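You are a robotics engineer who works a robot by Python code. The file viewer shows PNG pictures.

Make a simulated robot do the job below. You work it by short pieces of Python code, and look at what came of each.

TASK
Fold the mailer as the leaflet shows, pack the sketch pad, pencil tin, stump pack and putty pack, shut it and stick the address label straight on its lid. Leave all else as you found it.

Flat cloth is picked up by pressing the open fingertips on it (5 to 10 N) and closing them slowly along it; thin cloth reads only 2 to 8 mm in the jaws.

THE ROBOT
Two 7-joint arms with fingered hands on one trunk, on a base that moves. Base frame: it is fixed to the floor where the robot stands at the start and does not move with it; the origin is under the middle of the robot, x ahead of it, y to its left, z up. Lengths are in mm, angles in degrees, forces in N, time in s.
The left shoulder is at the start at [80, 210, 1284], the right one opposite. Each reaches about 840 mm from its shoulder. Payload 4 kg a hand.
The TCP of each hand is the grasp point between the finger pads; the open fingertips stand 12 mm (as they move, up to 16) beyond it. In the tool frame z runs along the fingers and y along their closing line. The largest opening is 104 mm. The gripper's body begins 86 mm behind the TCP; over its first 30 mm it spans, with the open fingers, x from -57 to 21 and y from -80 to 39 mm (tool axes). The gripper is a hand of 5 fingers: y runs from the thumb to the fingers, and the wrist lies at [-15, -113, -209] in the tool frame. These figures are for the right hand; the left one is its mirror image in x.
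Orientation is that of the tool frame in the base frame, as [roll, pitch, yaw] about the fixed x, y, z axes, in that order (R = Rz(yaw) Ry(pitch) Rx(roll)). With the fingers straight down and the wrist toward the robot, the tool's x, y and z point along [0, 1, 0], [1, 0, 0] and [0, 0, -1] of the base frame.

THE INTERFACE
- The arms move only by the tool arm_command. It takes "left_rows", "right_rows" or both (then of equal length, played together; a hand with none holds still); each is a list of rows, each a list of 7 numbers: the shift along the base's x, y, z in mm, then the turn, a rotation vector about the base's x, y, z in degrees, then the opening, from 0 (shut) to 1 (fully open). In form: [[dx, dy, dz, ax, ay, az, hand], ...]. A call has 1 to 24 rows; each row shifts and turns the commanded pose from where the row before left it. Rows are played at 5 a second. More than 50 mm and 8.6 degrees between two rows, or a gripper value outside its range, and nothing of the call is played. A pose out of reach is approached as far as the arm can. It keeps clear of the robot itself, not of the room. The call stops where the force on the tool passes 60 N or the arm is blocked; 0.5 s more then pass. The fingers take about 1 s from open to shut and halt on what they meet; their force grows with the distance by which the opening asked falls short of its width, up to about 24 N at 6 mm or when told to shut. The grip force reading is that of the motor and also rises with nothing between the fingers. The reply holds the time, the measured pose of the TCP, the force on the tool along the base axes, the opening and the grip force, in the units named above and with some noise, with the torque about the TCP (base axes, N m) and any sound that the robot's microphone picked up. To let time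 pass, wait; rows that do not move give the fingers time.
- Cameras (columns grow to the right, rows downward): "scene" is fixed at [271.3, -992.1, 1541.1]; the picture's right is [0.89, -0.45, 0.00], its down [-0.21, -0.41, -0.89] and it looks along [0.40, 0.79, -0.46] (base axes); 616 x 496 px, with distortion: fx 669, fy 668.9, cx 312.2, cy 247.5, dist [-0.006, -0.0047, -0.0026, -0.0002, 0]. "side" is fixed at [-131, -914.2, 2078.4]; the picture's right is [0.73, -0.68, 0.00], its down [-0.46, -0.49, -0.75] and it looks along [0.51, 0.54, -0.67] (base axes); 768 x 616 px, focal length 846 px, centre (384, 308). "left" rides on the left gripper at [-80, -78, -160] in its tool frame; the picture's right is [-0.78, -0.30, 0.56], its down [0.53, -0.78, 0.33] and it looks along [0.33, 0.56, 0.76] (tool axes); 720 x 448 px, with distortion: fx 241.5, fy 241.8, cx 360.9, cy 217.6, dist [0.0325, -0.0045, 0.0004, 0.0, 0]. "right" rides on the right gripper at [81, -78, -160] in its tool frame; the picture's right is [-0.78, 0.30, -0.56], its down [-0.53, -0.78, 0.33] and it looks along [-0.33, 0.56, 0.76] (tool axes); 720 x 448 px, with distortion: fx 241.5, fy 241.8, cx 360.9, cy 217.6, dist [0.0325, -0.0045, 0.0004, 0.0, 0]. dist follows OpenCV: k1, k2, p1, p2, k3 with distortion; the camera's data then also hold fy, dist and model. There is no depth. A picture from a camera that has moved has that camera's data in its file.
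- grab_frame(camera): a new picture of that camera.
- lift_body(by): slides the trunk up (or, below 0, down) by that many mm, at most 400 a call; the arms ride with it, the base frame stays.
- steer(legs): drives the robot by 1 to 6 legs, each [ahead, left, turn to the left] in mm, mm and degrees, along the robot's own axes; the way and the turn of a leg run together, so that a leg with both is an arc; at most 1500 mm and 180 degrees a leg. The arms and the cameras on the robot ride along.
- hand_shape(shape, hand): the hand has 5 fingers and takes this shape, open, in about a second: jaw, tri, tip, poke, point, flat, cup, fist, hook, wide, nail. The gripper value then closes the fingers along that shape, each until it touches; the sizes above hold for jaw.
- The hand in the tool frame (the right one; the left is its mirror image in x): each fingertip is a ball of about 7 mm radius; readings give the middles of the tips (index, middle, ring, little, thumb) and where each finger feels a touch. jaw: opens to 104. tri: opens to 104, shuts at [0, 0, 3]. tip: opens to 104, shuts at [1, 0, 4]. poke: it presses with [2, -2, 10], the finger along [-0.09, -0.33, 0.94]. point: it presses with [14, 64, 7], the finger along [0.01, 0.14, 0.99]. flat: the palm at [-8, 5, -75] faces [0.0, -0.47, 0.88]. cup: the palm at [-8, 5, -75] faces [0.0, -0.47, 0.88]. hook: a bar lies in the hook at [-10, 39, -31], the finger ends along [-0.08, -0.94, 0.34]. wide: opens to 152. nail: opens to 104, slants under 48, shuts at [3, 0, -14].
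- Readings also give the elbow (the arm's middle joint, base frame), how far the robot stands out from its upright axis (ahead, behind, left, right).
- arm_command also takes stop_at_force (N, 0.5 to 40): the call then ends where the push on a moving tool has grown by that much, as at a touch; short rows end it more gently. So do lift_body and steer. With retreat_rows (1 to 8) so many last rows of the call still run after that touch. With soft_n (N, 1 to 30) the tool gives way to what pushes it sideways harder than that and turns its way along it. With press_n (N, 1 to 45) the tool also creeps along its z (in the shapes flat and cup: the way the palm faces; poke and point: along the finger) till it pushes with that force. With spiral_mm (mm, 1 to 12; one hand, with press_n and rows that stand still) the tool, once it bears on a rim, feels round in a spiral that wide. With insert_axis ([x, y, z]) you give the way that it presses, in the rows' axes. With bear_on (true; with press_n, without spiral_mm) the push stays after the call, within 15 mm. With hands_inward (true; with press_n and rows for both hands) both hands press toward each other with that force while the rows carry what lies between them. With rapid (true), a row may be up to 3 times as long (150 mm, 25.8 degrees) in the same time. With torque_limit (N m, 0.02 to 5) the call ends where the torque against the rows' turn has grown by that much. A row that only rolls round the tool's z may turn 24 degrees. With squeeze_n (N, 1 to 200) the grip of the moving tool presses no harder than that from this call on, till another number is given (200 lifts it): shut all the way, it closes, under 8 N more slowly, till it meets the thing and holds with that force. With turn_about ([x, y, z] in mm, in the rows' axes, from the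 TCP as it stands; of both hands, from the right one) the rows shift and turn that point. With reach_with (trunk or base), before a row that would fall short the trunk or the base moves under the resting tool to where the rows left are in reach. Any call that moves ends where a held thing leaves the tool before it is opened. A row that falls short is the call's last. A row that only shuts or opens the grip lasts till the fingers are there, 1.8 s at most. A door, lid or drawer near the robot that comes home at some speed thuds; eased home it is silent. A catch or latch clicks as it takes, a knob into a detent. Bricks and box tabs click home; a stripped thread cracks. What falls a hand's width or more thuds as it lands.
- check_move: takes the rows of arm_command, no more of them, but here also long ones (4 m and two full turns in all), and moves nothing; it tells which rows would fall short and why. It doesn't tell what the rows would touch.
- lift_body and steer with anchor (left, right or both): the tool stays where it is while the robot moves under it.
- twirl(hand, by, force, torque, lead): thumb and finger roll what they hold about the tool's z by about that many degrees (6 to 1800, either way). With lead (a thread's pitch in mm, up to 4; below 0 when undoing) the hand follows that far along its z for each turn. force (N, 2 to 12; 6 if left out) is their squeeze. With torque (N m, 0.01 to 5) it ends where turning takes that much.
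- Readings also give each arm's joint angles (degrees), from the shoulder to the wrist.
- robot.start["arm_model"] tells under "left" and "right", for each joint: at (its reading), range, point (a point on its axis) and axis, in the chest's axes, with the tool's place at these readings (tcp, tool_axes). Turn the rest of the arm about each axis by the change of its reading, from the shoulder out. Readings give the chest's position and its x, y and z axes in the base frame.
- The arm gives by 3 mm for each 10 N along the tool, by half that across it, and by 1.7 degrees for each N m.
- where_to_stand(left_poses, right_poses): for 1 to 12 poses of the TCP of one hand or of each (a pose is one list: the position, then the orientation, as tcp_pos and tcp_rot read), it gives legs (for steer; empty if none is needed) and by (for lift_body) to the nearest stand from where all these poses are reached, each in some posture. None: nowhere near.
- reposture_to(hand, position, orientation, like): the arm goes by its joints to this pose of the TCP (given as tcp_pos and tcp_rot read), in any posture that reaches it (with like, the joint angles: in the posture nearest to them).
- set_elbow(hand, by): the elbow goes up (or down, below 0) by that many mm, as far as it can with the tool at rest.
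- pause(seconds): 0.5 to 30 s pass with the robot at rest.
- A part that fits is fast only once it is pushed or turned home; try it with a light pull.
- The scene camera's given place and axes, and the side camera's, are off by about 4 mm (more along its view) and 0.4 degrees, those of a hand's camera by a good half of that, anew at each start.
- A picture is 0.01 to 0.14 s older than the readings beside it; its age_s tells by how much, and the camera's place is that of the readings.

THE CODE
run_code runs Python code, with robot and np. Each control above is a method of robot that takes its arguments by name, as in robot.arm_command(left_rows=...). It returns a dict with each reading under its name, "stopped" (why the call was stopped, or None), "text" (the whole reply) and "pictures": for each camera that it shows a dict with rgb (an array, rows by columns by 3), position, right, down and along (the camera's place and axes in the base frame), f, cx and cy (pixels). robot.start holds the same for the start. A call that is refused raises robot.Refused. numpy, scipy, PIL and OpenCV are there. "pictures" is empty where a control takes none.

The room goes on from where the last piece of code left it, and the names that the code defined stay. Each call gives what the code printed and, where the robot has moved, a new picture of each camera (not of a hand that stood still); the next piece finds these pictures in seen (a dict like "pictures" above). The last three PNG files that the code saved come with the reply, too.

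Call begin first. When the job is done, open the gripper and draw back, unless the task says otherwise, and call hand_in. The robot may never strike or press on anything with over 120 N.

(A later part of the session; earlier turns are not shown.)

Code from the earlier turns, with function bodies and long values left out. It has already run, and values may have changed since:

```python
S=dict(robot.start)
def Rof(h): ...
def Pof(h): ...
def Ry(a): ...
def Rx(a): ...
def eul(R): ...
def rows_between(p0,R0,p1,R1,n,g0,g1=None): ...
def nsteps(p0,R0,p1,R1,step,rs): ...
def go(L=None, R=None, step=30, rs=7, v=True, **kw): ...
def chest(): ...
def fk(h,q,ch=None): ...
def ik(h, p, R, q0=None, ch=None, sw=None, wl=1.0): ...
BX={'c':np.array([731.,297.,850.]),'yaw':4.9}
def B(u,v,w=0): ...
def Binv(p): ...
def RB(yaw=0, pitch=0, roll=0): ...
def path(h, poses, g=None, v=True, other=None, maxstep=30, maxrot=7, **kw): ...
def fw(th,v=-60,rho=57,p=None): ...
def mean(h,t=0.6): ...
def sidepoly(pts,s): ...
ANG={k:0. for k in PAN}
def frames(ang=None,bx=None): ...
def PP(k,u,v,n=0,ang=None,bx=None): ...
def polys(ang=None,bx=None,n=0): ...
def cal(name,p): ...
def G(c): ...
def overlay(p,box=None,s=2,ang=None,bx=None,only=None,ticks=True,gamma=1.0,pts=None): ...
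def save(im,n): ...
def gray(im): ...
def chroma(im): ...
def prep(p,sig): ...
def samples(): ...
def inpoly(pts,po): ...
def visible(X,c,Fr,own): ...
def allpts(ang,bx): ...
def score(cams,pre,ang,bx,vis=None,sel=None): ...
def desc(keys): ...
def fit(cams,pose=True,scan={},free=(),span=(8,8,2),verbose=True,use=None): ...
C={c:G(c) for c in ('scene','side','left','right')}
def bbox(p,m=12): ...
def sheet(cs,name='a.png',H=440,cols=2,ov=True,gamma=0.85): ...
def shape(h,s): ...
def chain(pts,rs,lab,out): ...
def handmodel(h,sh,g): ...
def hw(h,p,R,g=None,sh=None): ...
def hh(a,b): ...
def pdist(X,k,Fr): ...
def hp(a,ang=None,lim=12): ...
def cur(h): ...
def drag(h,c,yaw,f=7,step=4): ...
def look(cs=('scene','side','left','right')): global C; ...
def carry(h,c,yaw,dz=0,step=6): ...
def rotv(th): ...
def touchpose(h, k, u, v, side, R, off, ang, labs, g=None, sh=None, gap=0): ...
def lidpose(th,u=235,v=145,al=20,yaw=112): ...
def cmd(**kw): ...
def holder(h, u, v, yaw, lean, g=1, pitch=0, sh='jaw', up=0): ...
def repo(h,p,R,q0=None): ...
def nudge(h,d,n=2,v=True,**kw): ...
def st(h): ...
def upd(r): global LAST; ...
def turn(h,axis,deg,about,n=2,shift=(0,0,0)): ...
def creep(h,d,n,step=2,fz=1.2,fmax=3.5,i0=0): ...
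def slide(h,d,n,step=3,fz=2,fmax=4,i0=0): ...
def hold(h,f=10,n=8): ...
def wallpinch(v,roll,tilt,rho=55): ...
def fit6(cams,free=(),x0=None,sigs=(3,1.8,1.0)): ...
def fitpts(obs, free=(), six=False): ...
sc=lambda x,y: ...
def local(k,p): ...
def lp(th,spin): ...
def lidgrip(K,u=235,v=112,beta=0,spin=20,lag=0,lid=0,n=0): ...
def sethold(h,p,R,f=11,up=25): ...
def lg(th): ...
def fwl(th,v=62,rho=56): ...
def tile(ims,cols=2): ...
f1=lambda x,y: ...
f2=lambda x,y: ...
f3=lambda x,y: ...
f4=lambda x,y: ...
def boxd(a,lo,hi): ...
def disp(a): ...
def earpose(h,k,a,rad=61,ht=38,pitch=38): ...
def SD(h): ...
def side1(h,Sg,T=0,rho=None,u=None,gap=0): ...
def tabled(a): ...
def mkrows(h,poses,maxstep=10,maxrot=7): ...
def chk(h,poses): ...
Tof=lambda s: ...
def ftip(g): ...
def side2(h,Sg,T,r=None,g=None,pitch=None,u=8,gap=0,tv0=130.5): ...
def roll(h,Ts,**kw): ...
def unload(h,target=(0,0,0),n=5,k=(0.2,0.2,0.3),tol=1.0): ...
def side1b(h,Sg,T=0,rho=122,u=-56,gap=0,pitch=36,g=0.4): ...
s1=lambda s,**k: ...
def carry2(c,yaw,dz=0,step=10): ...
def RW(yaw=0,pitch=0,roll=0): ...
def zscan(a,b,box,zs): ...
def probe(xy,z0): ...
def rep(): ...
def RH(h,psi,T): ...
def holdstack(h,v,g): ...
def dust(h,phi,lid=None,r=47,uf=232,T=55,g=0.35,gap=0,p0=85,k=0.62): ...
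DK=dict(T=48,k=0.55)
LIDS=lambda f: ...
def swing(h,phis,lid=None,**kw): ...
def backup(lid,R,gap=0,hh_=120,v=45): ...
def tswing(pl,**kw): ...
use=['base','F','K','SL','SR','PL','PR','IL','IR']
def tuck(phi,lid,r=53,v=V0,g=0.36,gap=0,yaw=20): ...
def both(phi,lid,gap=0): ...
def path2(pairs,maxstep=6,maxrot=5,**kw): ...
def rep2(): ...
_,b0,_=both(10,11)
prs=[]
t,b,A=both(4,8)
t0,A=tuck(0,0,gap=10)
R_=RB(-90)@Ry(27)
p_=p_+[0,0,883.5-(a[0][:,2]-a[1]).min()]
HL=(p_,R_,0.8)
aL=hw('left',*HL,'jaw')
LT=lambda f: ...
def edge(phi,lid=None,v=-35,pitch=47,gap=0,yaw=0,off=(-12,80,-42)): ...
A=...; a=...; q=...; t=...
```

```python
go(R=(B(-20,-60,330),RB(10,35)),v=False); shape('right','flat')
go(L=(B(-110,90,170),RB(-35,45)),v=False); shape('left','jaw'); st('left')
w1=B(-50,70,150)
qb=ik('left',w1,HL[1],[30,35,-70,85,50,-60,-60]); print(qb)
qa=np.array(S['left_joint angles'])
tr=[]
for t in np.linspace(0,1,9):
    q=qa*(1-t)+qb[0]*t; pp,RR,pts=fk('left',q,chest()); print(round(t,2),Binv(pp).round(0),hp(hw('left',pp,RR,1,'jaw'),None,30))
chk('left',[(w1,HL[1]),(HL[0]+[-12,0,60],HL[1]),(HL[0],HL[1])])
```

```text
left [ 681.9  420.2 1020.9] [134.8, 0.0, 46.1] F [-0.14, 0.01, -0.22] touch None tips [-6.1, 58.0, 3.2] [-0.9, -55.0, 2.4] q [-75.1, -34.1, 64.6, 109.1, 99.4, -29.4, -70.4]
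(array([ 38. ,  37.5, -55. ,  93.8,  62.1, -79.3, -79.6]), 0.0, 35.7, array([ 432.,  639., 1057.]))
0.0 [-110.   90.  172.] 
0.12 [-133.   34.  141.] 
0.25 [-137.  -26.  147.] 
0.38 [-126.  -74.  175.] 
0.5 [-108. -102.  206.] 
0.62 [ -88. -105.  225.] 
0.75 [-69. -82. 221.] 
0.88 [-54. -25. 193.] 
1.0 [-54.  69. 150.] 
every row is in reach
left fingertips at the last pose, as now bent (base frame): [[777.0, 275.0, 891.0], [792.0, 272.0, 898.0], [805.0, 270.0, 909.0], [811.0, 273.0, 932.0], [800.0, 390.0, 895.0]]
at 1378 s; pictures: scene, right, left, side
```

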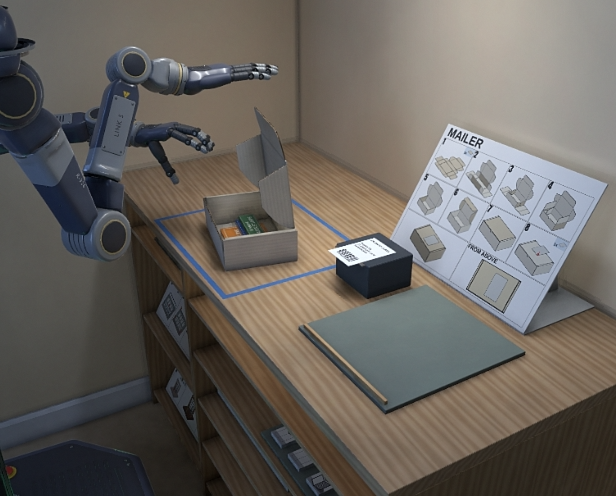

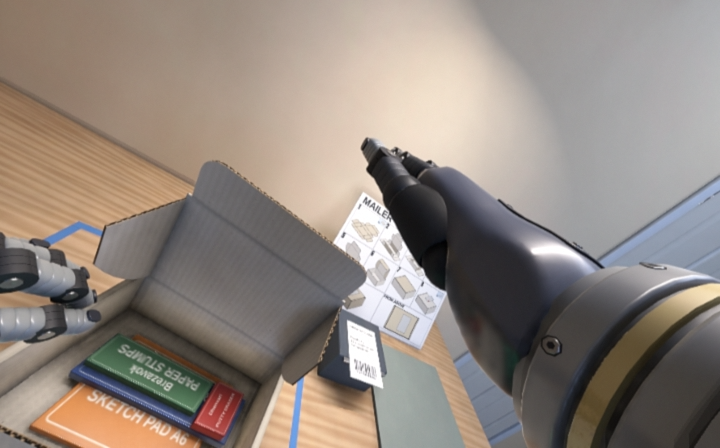

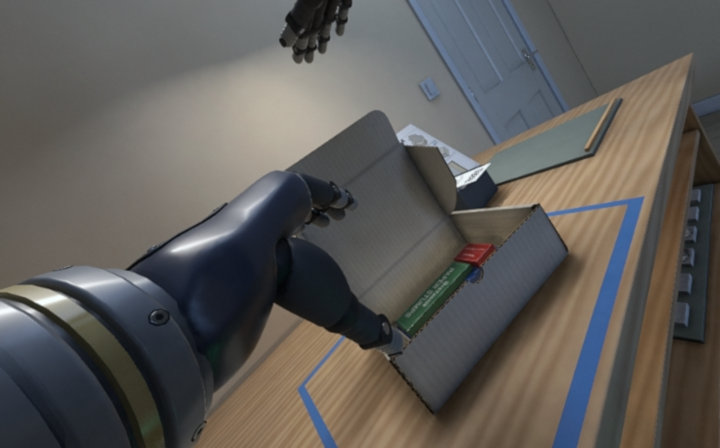

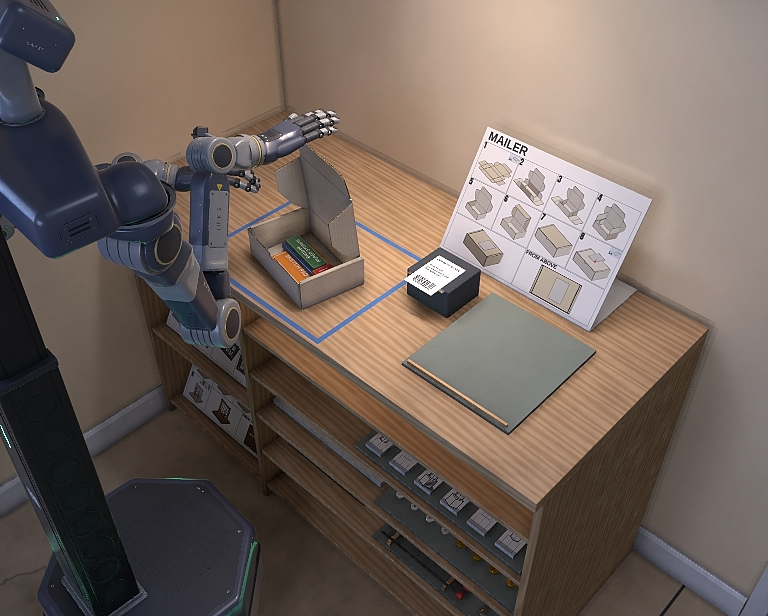

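```python
def fixarm(h,p2,R2,like,el=-100):
    r=upd(robot.set_elbow(hand=h,by=el)); print(S[h+'_joint angles'],S[h+'_elbow'])
    qb=ik(h,p2,R2,like,sw=280); qa=np.array(S[h+'_joint angles']); ok=True
    for t in np.linspace(0,1,9):
        q=qa*(1-t)+qb[0]*t; pp,RR,pts=fk(h,q,chest()); s_=hp(hw(h,pp,RR),None,20)
        if s_: print(round(t,2),Binv(pp).round(0),s_); ok=False
    if ok:
        try:
            r=upd(robot.reposture_to(hand=h,position=[float(x) for x in p2],orientation=eul(R2),like=qb[0].tolist())); print(r['stopped'],S[h+'_elbow'],S[h+'_joint angles'],Pof(h))
        except Exception as e: print(e)
fixarm('left',B(-50,190,200),RB(-45,35),[40,20,-40,100,70,-70,-60])
if S['left_joint angles'][0]>-10:
    go(L=(w1,HL[1],0.8),v=False); st('left')
    go(L=(HL[0]+[-12,0,60],None),v=False); go(L=(HL[0]+[0,0,20],None),v=False); go(L=(HL[0]+[0,0,3],None),step=6,v=False); hold('left',9,10)
t,A=edge(7,gap=15); go(R=(t[0]+[0,0,15],t[1]),v=False); go(R=t,step=8,v=False); st('right'); print(S['right_fingertips'])
sheet(look(),H=400)
```

```text
[-48.5, -14.7, 55.8, 109.2, 83.2, -51.1, -69.7] [235.6, 572.4, 1017.3]
None [395.7, 583.0, 1021.1] [34.7, 25.4, -9.9, 87.7, 73.6, -86.3, -64.8] [ 756.6  509.8 1049.5]
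left [ 738.7  389.7 1002. ] [-179.6, -27.0, -9.3] F [-0.14, 0.01, -0.22] touch None tips [-6.4, 49.6, 4.4] [-0.4, -49.5, 2.6] q [23.0, 30.4, -31.7, 93.5, 52.2, -89.0, -85.7]
left [789.7 332.5 895.8] [178.9, -27.5, -8.4] F [-0.35, 0.94, 7.02] touch [[-8.9, 54.1, 9.6], None, None, None, None] tips [-6.4, 49.6, 4.4] [0.4, -49.3, 2.7] q [12.2, 31.9, -32.6, 68.2, 53.1, -67.0, -95.8]
right [ 792.7  286.9 1087.2] [133.2, -0.4, 81.5] F [-0.09, -0.05, 0.02] touch None tips [12.8, 96.5, -23.8] [38.9, 56.6, -47.3] q [-25.8, 16.5, -16.4, 97.6, -61.7, -58.8, 58.3]
[[12.8, 96.5, -23.8], [-11.2, 106.3, -19.1], [-31.4, 97.2, -23.3], [-54.7, 75.5, -35.5], [38.9, 56.6, -47.3]]
at 1395 s; pictures: scene, right, left, side, a.png
```

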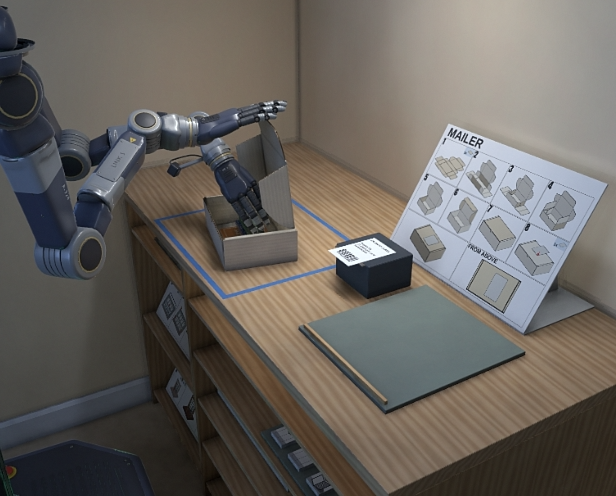

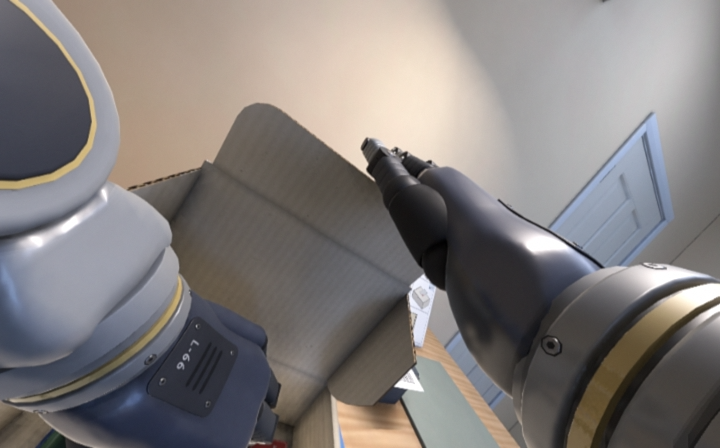

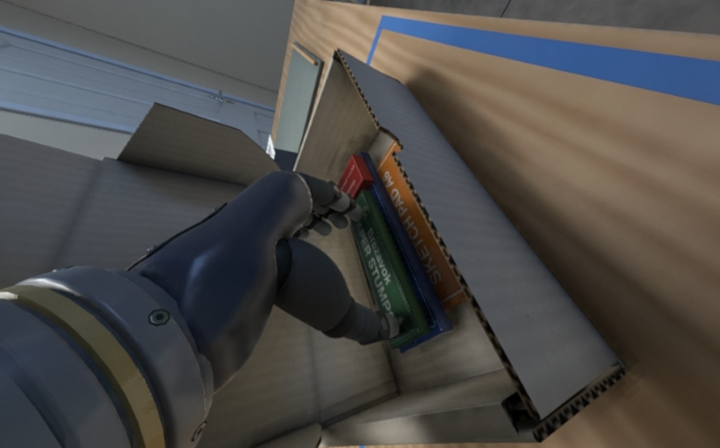

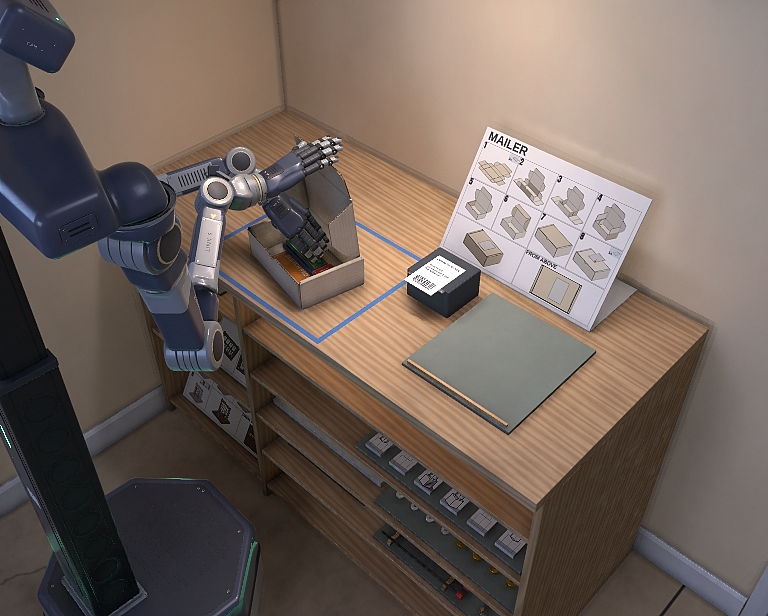

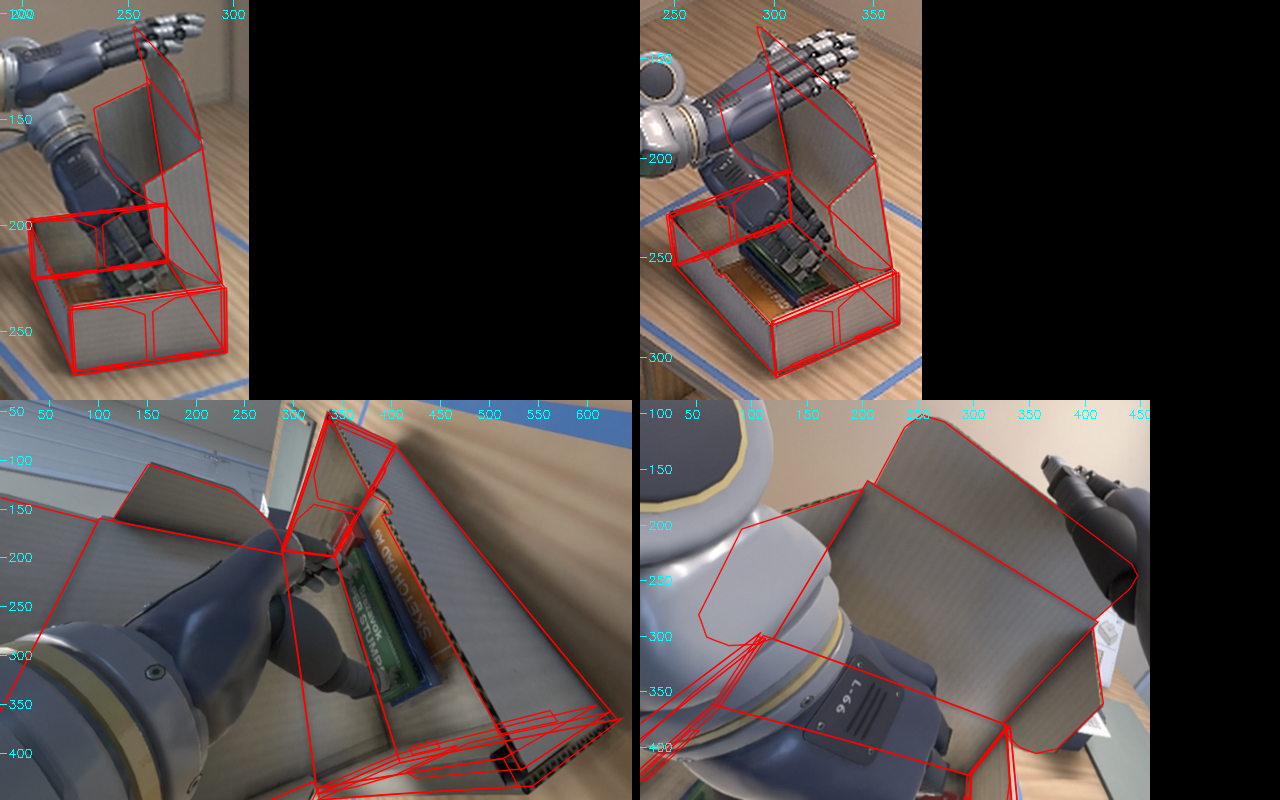

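```python
t,A=edge(7,gap=0); go(R=t,step=4,v=False); rep2()
def epath(fs,dz=0,**kw):
    ps=[]
    for f in fs:
        t,A=edge(f,**kw); ps.append((t[0]+[0,0,dz],t[1],t[2]))
    r=path('right',ps,v=False,maxstep=3); ANG.update(A); print(fs[-1]); rep2(); return r
go(R=(t[0]+[0,0,-4],None),step=2,v=False); rep2()
epath([15,25],dz=-5)
a1=G('scene'); A1=dict(ANG)
epath([35,45],dz=-5)
fit(look(),pose=False,scan={'lid':(-4,24),'T':(0,70)})
sheet(list(C.values())+[a1],H=400)
```

```text
R [-0.23, 0.14, 0.11] None L [-0.23, 0.35, 9.06] [[-10.5, 53.0, 10.1], None, None, None, None]
R [-0.22, 0.32, 1.83] [None, None, None, [-54.9, 73.3, -34.1], None] L [0.15, 0.2, 9.52] [[-9.5, 53.6, 10.3], None, None, None, None]
25
R [-2.09, 0.34, 8.27] [None, None, None, [-55.4, 75.1, -33.9], None] L [0.86, -0.16, 8.99] [[-10.1, 54.0, 10.7], None, None, None, None]
45
R [-2.25, 0.97, 8.02] [None, None, [-32.4, 76.4, -27.0], [-58.9, 73.5, -27.7], None] L [0.58, -0.29, 8.74] [[-10.0, 53.5, 11.1], None, None, None, None]
box [775.5 313.5 850. ] -9.0 {'F': 90, 'K': 90, 'T': 52, 'eFL': 90, 'eKL': 90, 'DL': 75, 'SL': 90, 'PL': 90, 'IL': 90, 'eFR': 90, 'eKR': 90, 'DR': 87, 'SR': 90, 'PR': 90, 'IR': 90} score 332
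at 1405 s; pictures: scene, right, side, a.png
```

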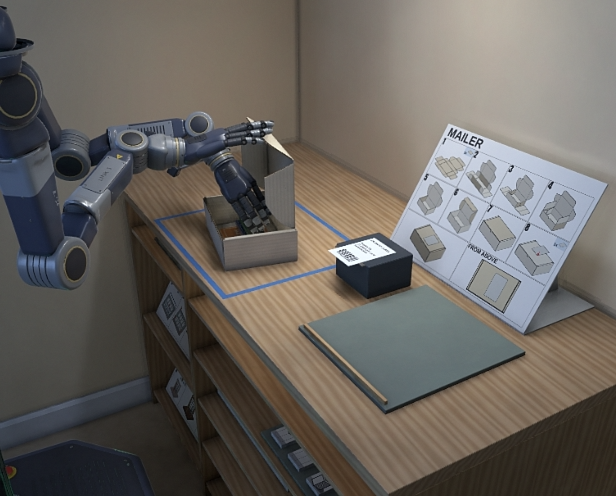

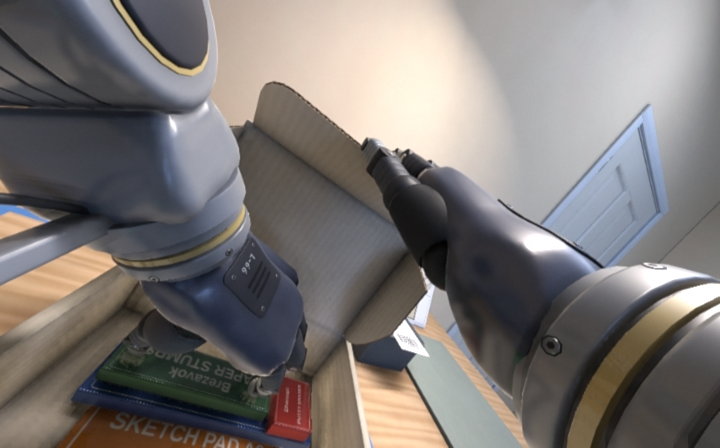

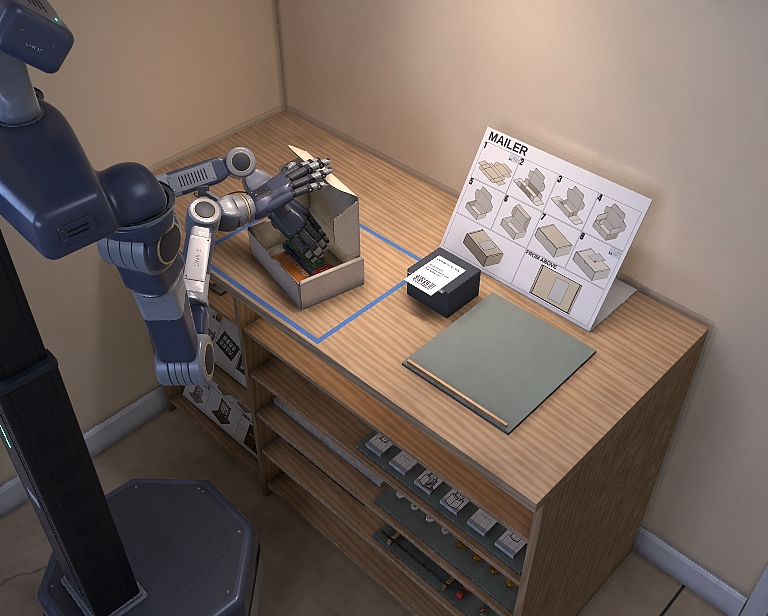

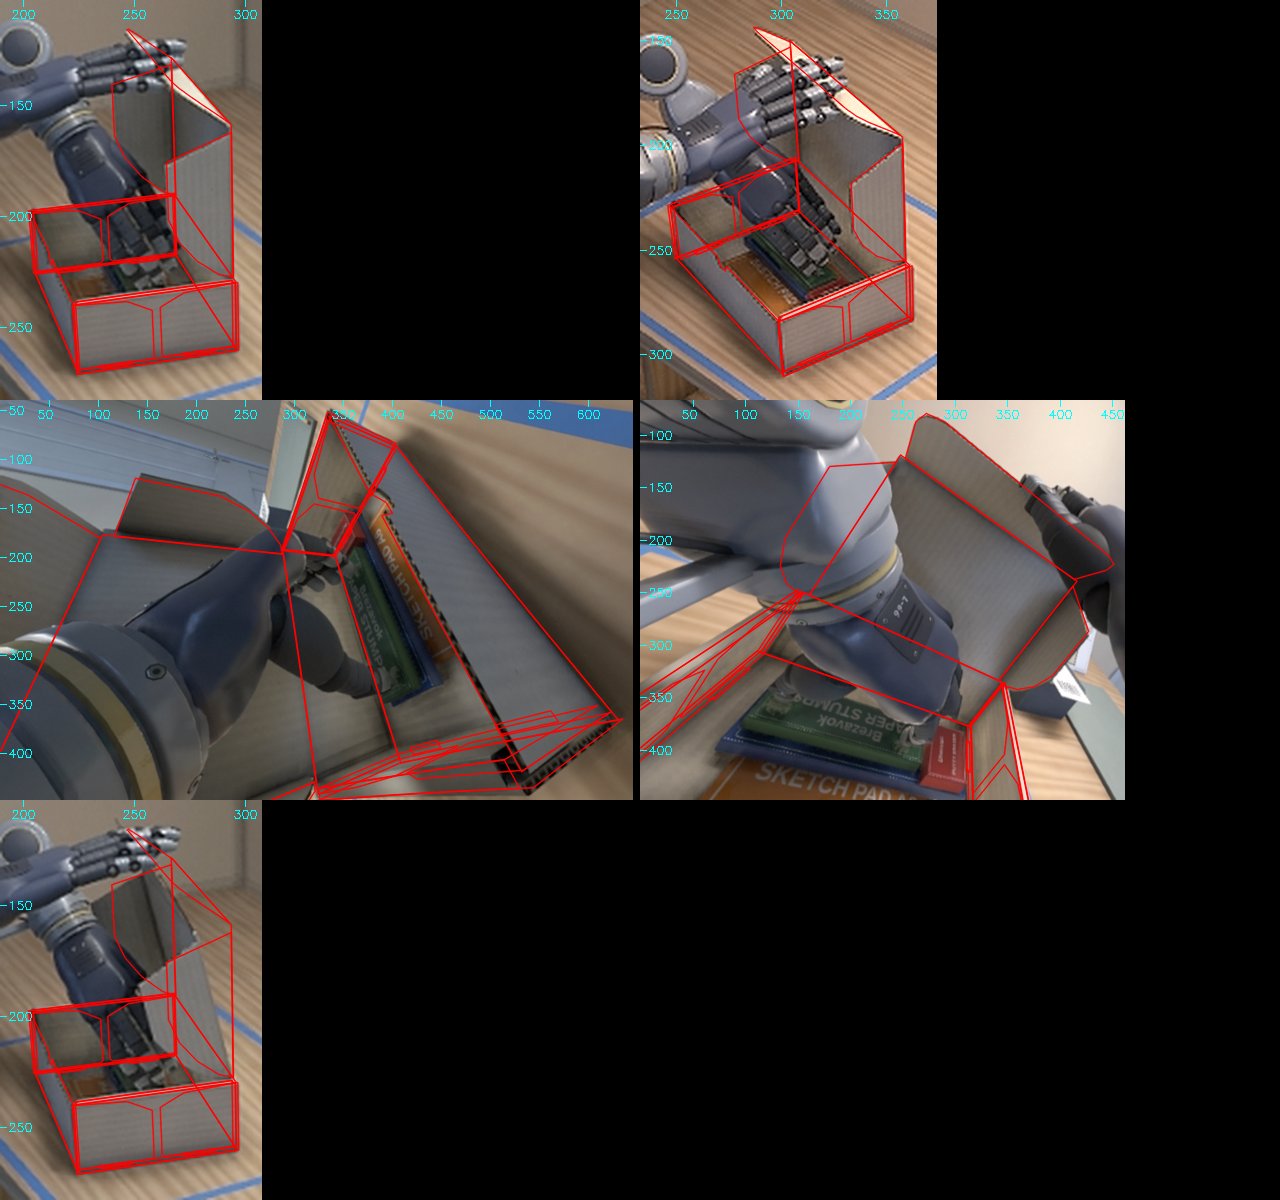

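```python
epath([55,65,75],dz=-5)
epath([82,88],dz=-5)
fit(look(),pose=False,scan={'lid':(-20,10),'T':(70,115)})
sheet(list(C.values()),H=400); print(hh(cur('right'),cur('left')))
```

```text
75
R [-1.3, 0.04, 3.39] [[11.8, 81.4, -31.0], None, [-32.1, 81.1, -31.3], None, None] L [-0.23, 0.35, 8.76] [[-10.4, 54.4, 10.5], None, None, None, None]
88
R [-1.41, 0.25, 3.52] [[12.2, 81.2, -30.9], None, [-31.6, 81.4, -32.0], None, None] L [-0.11, -0.29, 8.75] [[-9.9, 53.7, 11.2], None, None, None, None]
box [775.5 313.5 850. ] -9.0 {'F': 90, 'K': 90, 'lid': -11, 'T': 88, 'eFL': 90, 'eKL': 90, 'DL': 75, 'SL': 90, 'PL': 90, 'IL': 90, 'eFR': 90, 'eKR': 90, 'DR': 87, 'SR': 90, 'PR': 90, 'IR': 90} score 343
(37.5, 'cam', 'cam')
at 1409 s; pictures: scene, right, side, a.png
```

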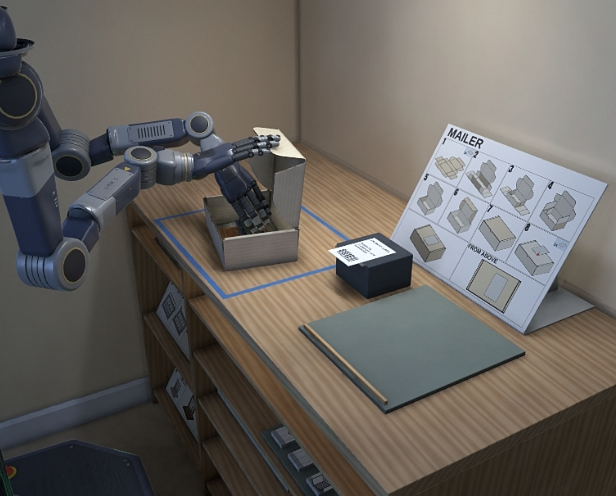

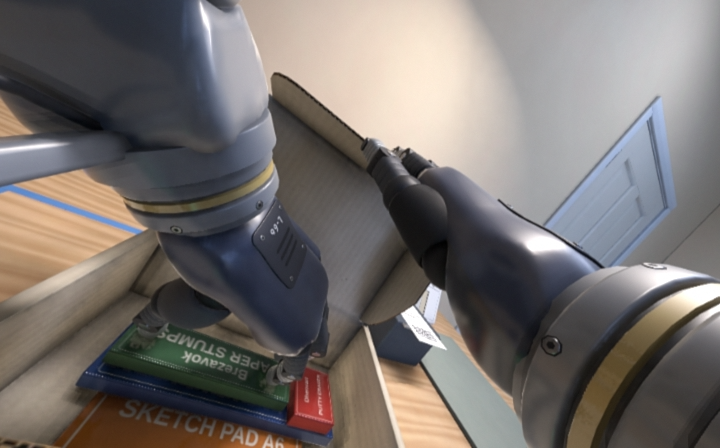

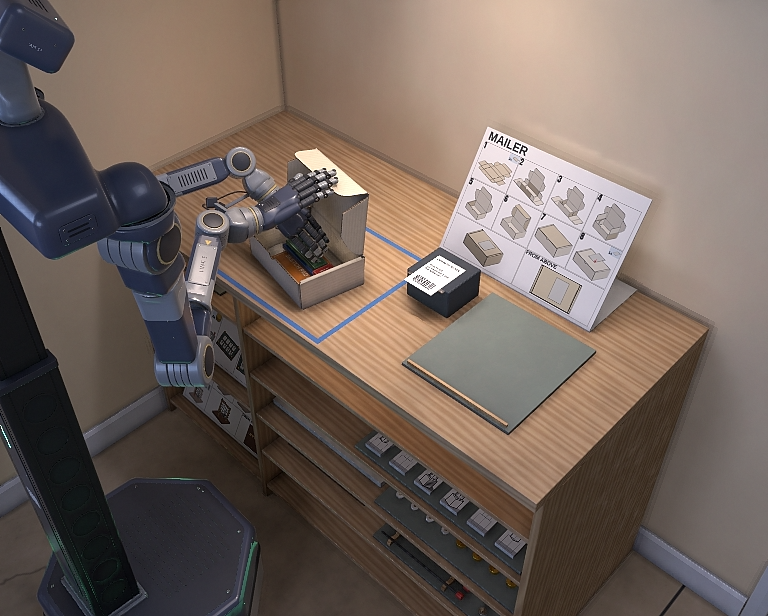

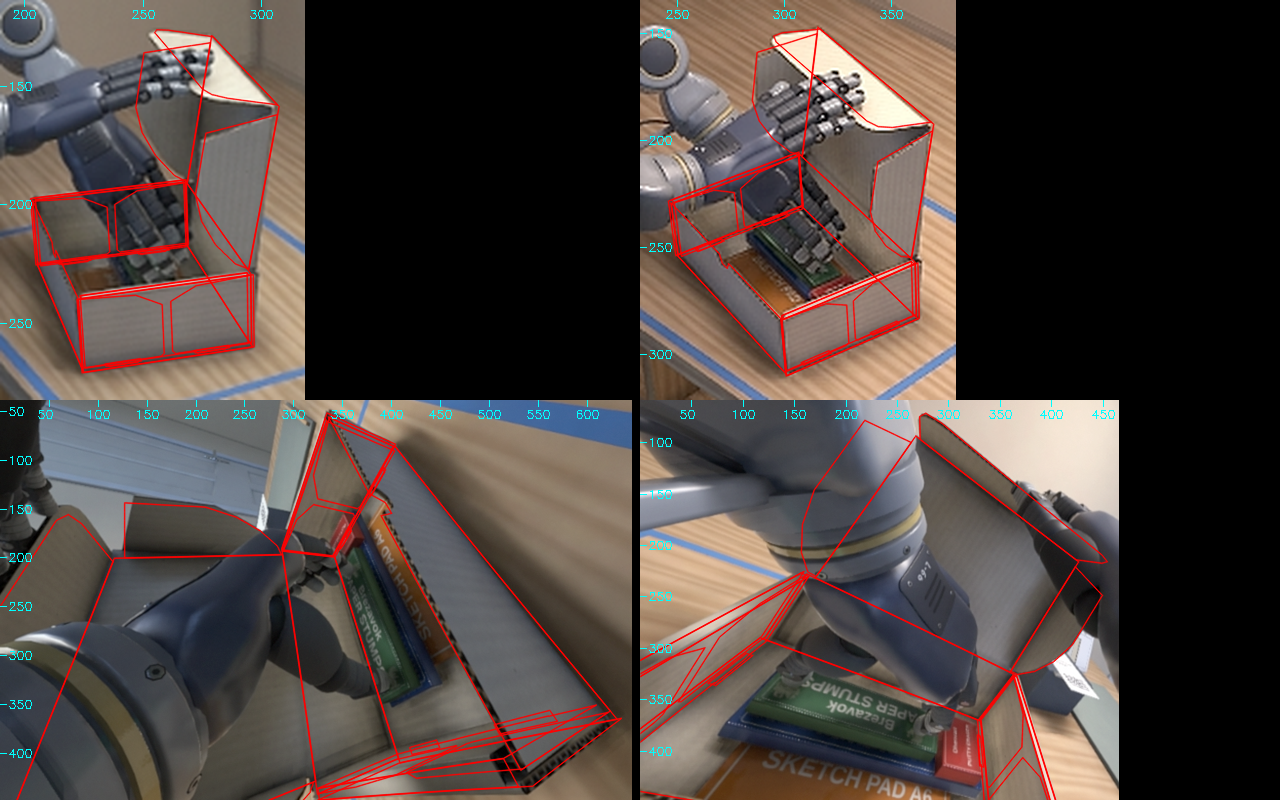

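```python
epath([95],dz=-5)
epath([80,65,50],dz=3)
go(R=(Pof('right')+[-25,0,20],None),step=8,v=False)
go(R=(B(-90,-90,260),None),v=False)
fit(look(),pose=False,scan={'lid':(-15,12),'T':(50,90)})
t_=[dust('left',f,lid=ANG['lid'],**DK) for f in (65,90,105,119)]
R_=RB(90)@Ry(-27); p_=B(11,-15,0); a=hw('right',p_,R_,0.8,'jaw'); p_=p_+[0,0,883.5-(a[0][:,2]-a[1]).min()]; HR=(p_,R_,0.8); aR=hw('right',*HR,'jaw'); print(hp(aR,None,20))
for t,A in t_: a=hw('left',*t,'jaw'); print(A,hp(a,A),hh(a,aR),ik('left',t[0],t[1],[40,0,-60,110,-30,-60,70])[:3])
sheet(list(C.values()),H=400)
```

```text
95
R [-1.4, 0.31, 2.75] [[11.5, 80.9, -31.8], None, [-31.6, 81.0, -32.1], None, None] L [0.14, -0.03, 9.29] [[-10.5, 52.5, 10.5], None, None, None, None]
50
R [0.14, -0.07, -0.07] None L [-0.95, -0.4, 9.28] [[-10.7, 53.3, 11.0], None, None, None, None]
box [775.5 313.5 850. ] -9.0 {'F': 90, 'K': 90, 'lid': -6, 'T': 66, 'eFL': 90, 'eKL': 90, 'DL': 75, 'SL': 90, 'PL': 90, 'IL': 90, 'eFR': 90, 'eKR': 90, 'DR': 87, 'SR': 90, 'PR': 90, 'IR': 90} score 411

{'DL': 65, 'lid': np.float64(-6.5)} DL/index:0 DL/middle:6 (72.7, 'thumb', 'ring') (array([ 44.1,  32.4, -64.6,  96.6,  14.1, -57.9,  76. ]), 0.0, 50.4)
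{'DL': 90, 'lid': np.float64(-6.5)} DL/index:0 DL/middle:7 (51.9, 'thumb', 'ring') (array([ 37.6,  36. , -73. ,  98.7,  -3.2, -69.8, 104.9]), 0.0, 45.2)
{'DL': 105, 'lid': np.float64(-6.5)} DL/index:0 DL/middle:8 (37.8, 'thumb', 'palm') (array([ 30.9,  42.8, -78.2,  96.3,  -5.8, -79.8, 122. ]), 0.0, 35.2)
{'DL': 119, 'lid': np.float64(-6.5)} DL/index:0 DL/middle:9 (26.2, 'thumb', 'palm') (array([ 23.7,  56.3, -88.2,  91.8,   2.9, -88.8, 142.2]), 0.0, 26.2)
at 1419 s; pictures: scene, right, side, a.png
```

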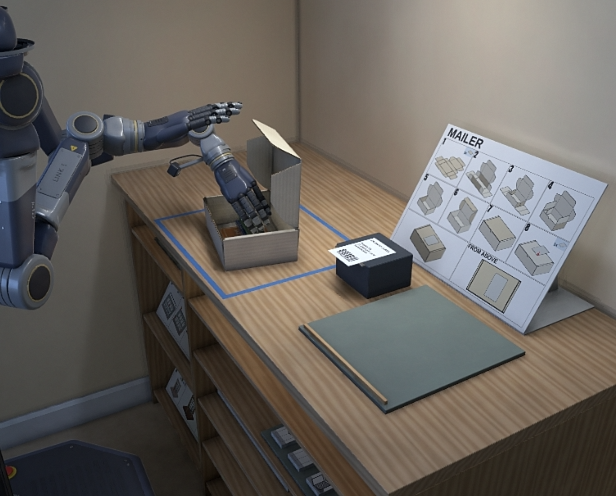

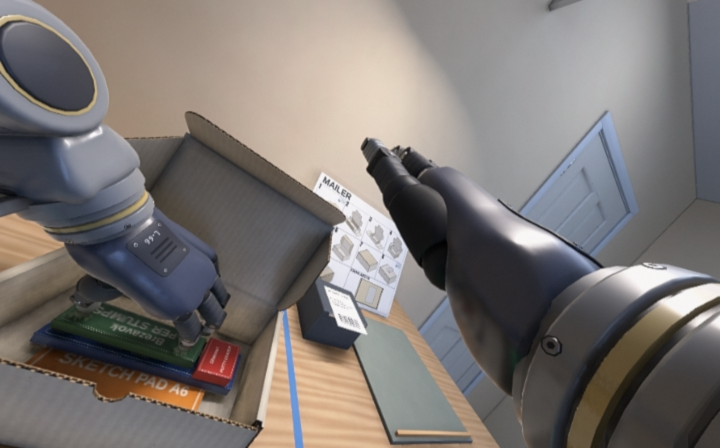

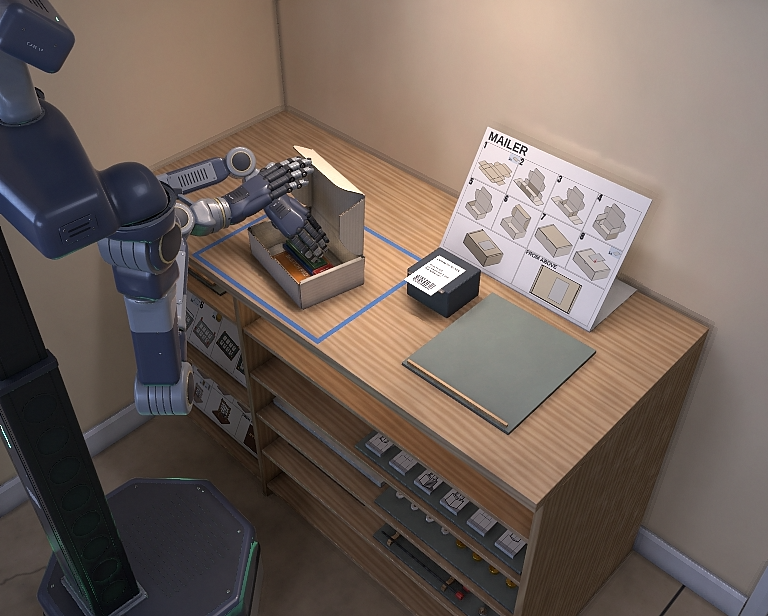

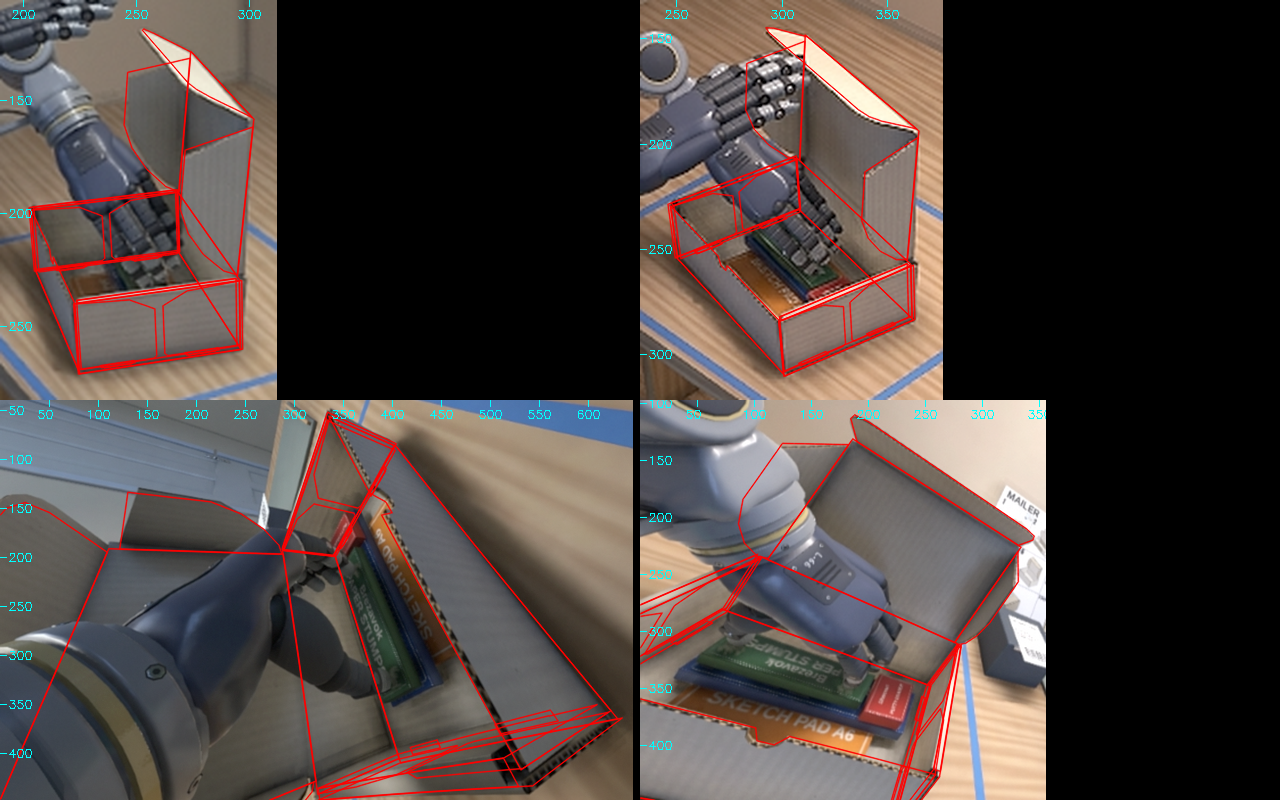

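```python
import inspect
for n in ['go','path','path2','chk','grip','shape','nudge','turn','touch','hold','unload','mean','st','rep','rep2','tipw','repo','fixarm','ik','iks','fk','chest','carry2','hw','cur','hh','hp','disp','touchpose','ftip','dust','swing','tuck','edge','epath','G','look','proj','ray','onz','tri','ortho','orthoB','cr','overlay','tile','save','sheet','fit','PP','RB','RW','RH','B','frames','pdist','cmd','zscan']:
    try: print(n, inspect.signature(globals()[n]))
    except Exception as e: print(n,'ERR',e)
print(BX,ANG,DK,LIDS)
print(HL,HR)
C=look()
save(sheet(['scene','side','left','right'],600) if False else tile([C['scene']['rgb'],C['side']['rgb']]),'a.png')
```

```text
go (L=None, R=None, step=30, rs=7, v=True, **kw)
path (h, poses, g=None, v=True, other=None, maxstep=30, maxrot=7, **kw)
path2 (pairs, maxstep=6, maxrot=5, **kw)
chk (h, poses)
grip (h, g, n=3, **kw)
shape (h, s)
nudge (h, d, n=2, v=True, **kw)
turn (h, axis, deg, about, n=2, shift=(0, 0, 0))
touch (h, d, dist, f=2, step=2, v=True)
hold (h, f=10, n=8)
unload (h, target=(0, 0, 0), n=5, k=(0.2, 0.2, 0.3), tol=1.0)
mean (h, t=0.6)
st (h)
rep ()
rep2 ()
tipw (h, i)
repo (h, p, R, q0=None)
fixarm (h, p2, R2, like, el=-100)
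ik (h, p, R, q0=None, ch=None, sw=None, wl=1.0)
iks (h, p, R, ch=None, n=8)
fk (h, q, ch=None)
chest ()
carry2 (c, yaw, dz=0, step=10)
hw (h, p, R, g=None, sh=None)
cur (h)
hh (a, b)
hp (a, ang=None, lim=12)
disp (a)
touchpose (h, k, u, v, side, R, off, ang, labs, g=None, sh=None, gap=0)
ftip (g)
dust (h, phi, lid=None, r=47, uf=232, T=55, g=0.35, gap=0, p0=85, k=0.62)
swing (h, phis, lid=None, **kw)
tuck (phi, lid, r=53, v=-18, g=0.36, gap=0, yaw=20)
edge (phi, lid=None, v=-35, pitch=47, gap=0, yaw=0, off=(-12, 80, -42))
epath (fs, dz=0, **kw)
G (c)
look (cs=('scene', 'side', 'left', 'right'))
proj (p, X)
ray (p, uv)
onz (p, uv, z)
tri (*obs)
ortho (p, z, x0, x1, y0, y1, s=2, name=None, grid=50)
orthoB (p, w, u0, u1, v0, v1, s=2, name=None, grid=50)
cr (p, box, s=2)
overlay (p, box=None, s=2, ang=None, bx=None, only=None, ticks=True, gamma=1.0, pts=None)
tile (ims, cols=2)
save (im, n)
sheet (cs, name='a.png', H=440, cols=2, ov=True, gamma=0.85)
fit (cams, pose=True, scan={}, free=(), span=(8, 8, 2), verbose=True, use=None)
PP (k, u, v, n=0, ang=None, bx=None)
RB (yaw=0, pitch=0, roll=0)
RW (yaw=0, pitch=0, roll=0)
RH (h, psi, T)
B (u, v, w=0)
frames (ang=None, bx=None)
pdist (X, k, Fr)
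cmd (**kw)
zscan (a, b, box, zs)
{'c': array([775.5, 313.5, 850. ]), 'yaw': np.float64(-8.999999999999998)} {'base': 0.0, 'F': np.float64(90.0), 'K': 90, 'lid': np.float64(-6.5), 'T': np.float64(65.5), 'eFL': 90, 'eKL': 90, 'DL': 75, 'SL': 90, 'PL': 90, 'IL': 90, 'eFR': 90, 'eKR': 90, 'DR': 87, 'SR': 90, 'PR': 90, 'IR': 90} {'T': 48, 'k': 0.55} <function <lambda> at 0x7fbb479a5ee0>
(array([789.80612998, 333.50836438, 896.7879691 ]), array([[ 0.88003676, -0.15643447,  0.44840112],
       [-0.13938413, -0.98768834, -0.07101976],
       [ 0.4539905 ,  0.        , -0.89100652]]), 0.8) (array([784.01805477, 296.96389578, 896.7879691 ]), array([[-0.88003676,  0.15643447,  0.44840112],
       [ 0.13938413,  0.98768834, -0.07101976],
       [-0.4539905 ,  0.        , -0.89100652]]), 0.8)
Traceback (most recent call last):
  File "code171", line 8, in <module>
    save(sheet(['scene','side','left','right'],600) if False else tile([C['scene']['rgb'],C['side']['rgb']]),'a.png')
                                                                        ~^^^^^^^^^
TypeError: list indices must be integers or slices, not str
at 1419 s; pictures: none, as the robot has not moved
```

```python
C=look()
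print(type(C),len(C))
sheet(C,'a.png',H=520)
rep2()
import dis
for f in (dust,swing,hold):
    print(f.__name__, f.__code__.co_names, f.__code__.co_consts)
```

```text
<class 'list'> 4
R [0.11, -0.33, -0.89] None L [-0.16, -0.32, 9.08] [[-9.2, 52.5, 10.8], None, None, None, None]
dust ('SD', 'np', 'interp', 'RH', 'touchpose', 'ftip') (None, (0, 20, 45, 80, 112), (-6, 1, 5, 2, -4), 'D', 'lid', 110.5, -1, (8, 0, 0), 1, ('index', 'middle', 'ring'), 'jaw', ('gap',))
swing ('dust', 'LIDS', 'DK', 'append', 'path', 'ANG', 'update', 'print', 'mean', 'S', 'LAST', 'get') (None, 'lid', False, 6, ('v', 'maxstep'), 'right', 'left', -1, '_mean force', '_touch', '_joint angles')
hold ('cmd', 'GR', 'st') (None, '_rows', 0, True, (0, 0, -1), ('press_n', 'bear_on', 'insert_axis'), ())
at 1419 s; pictures: scene, side, a.png
```

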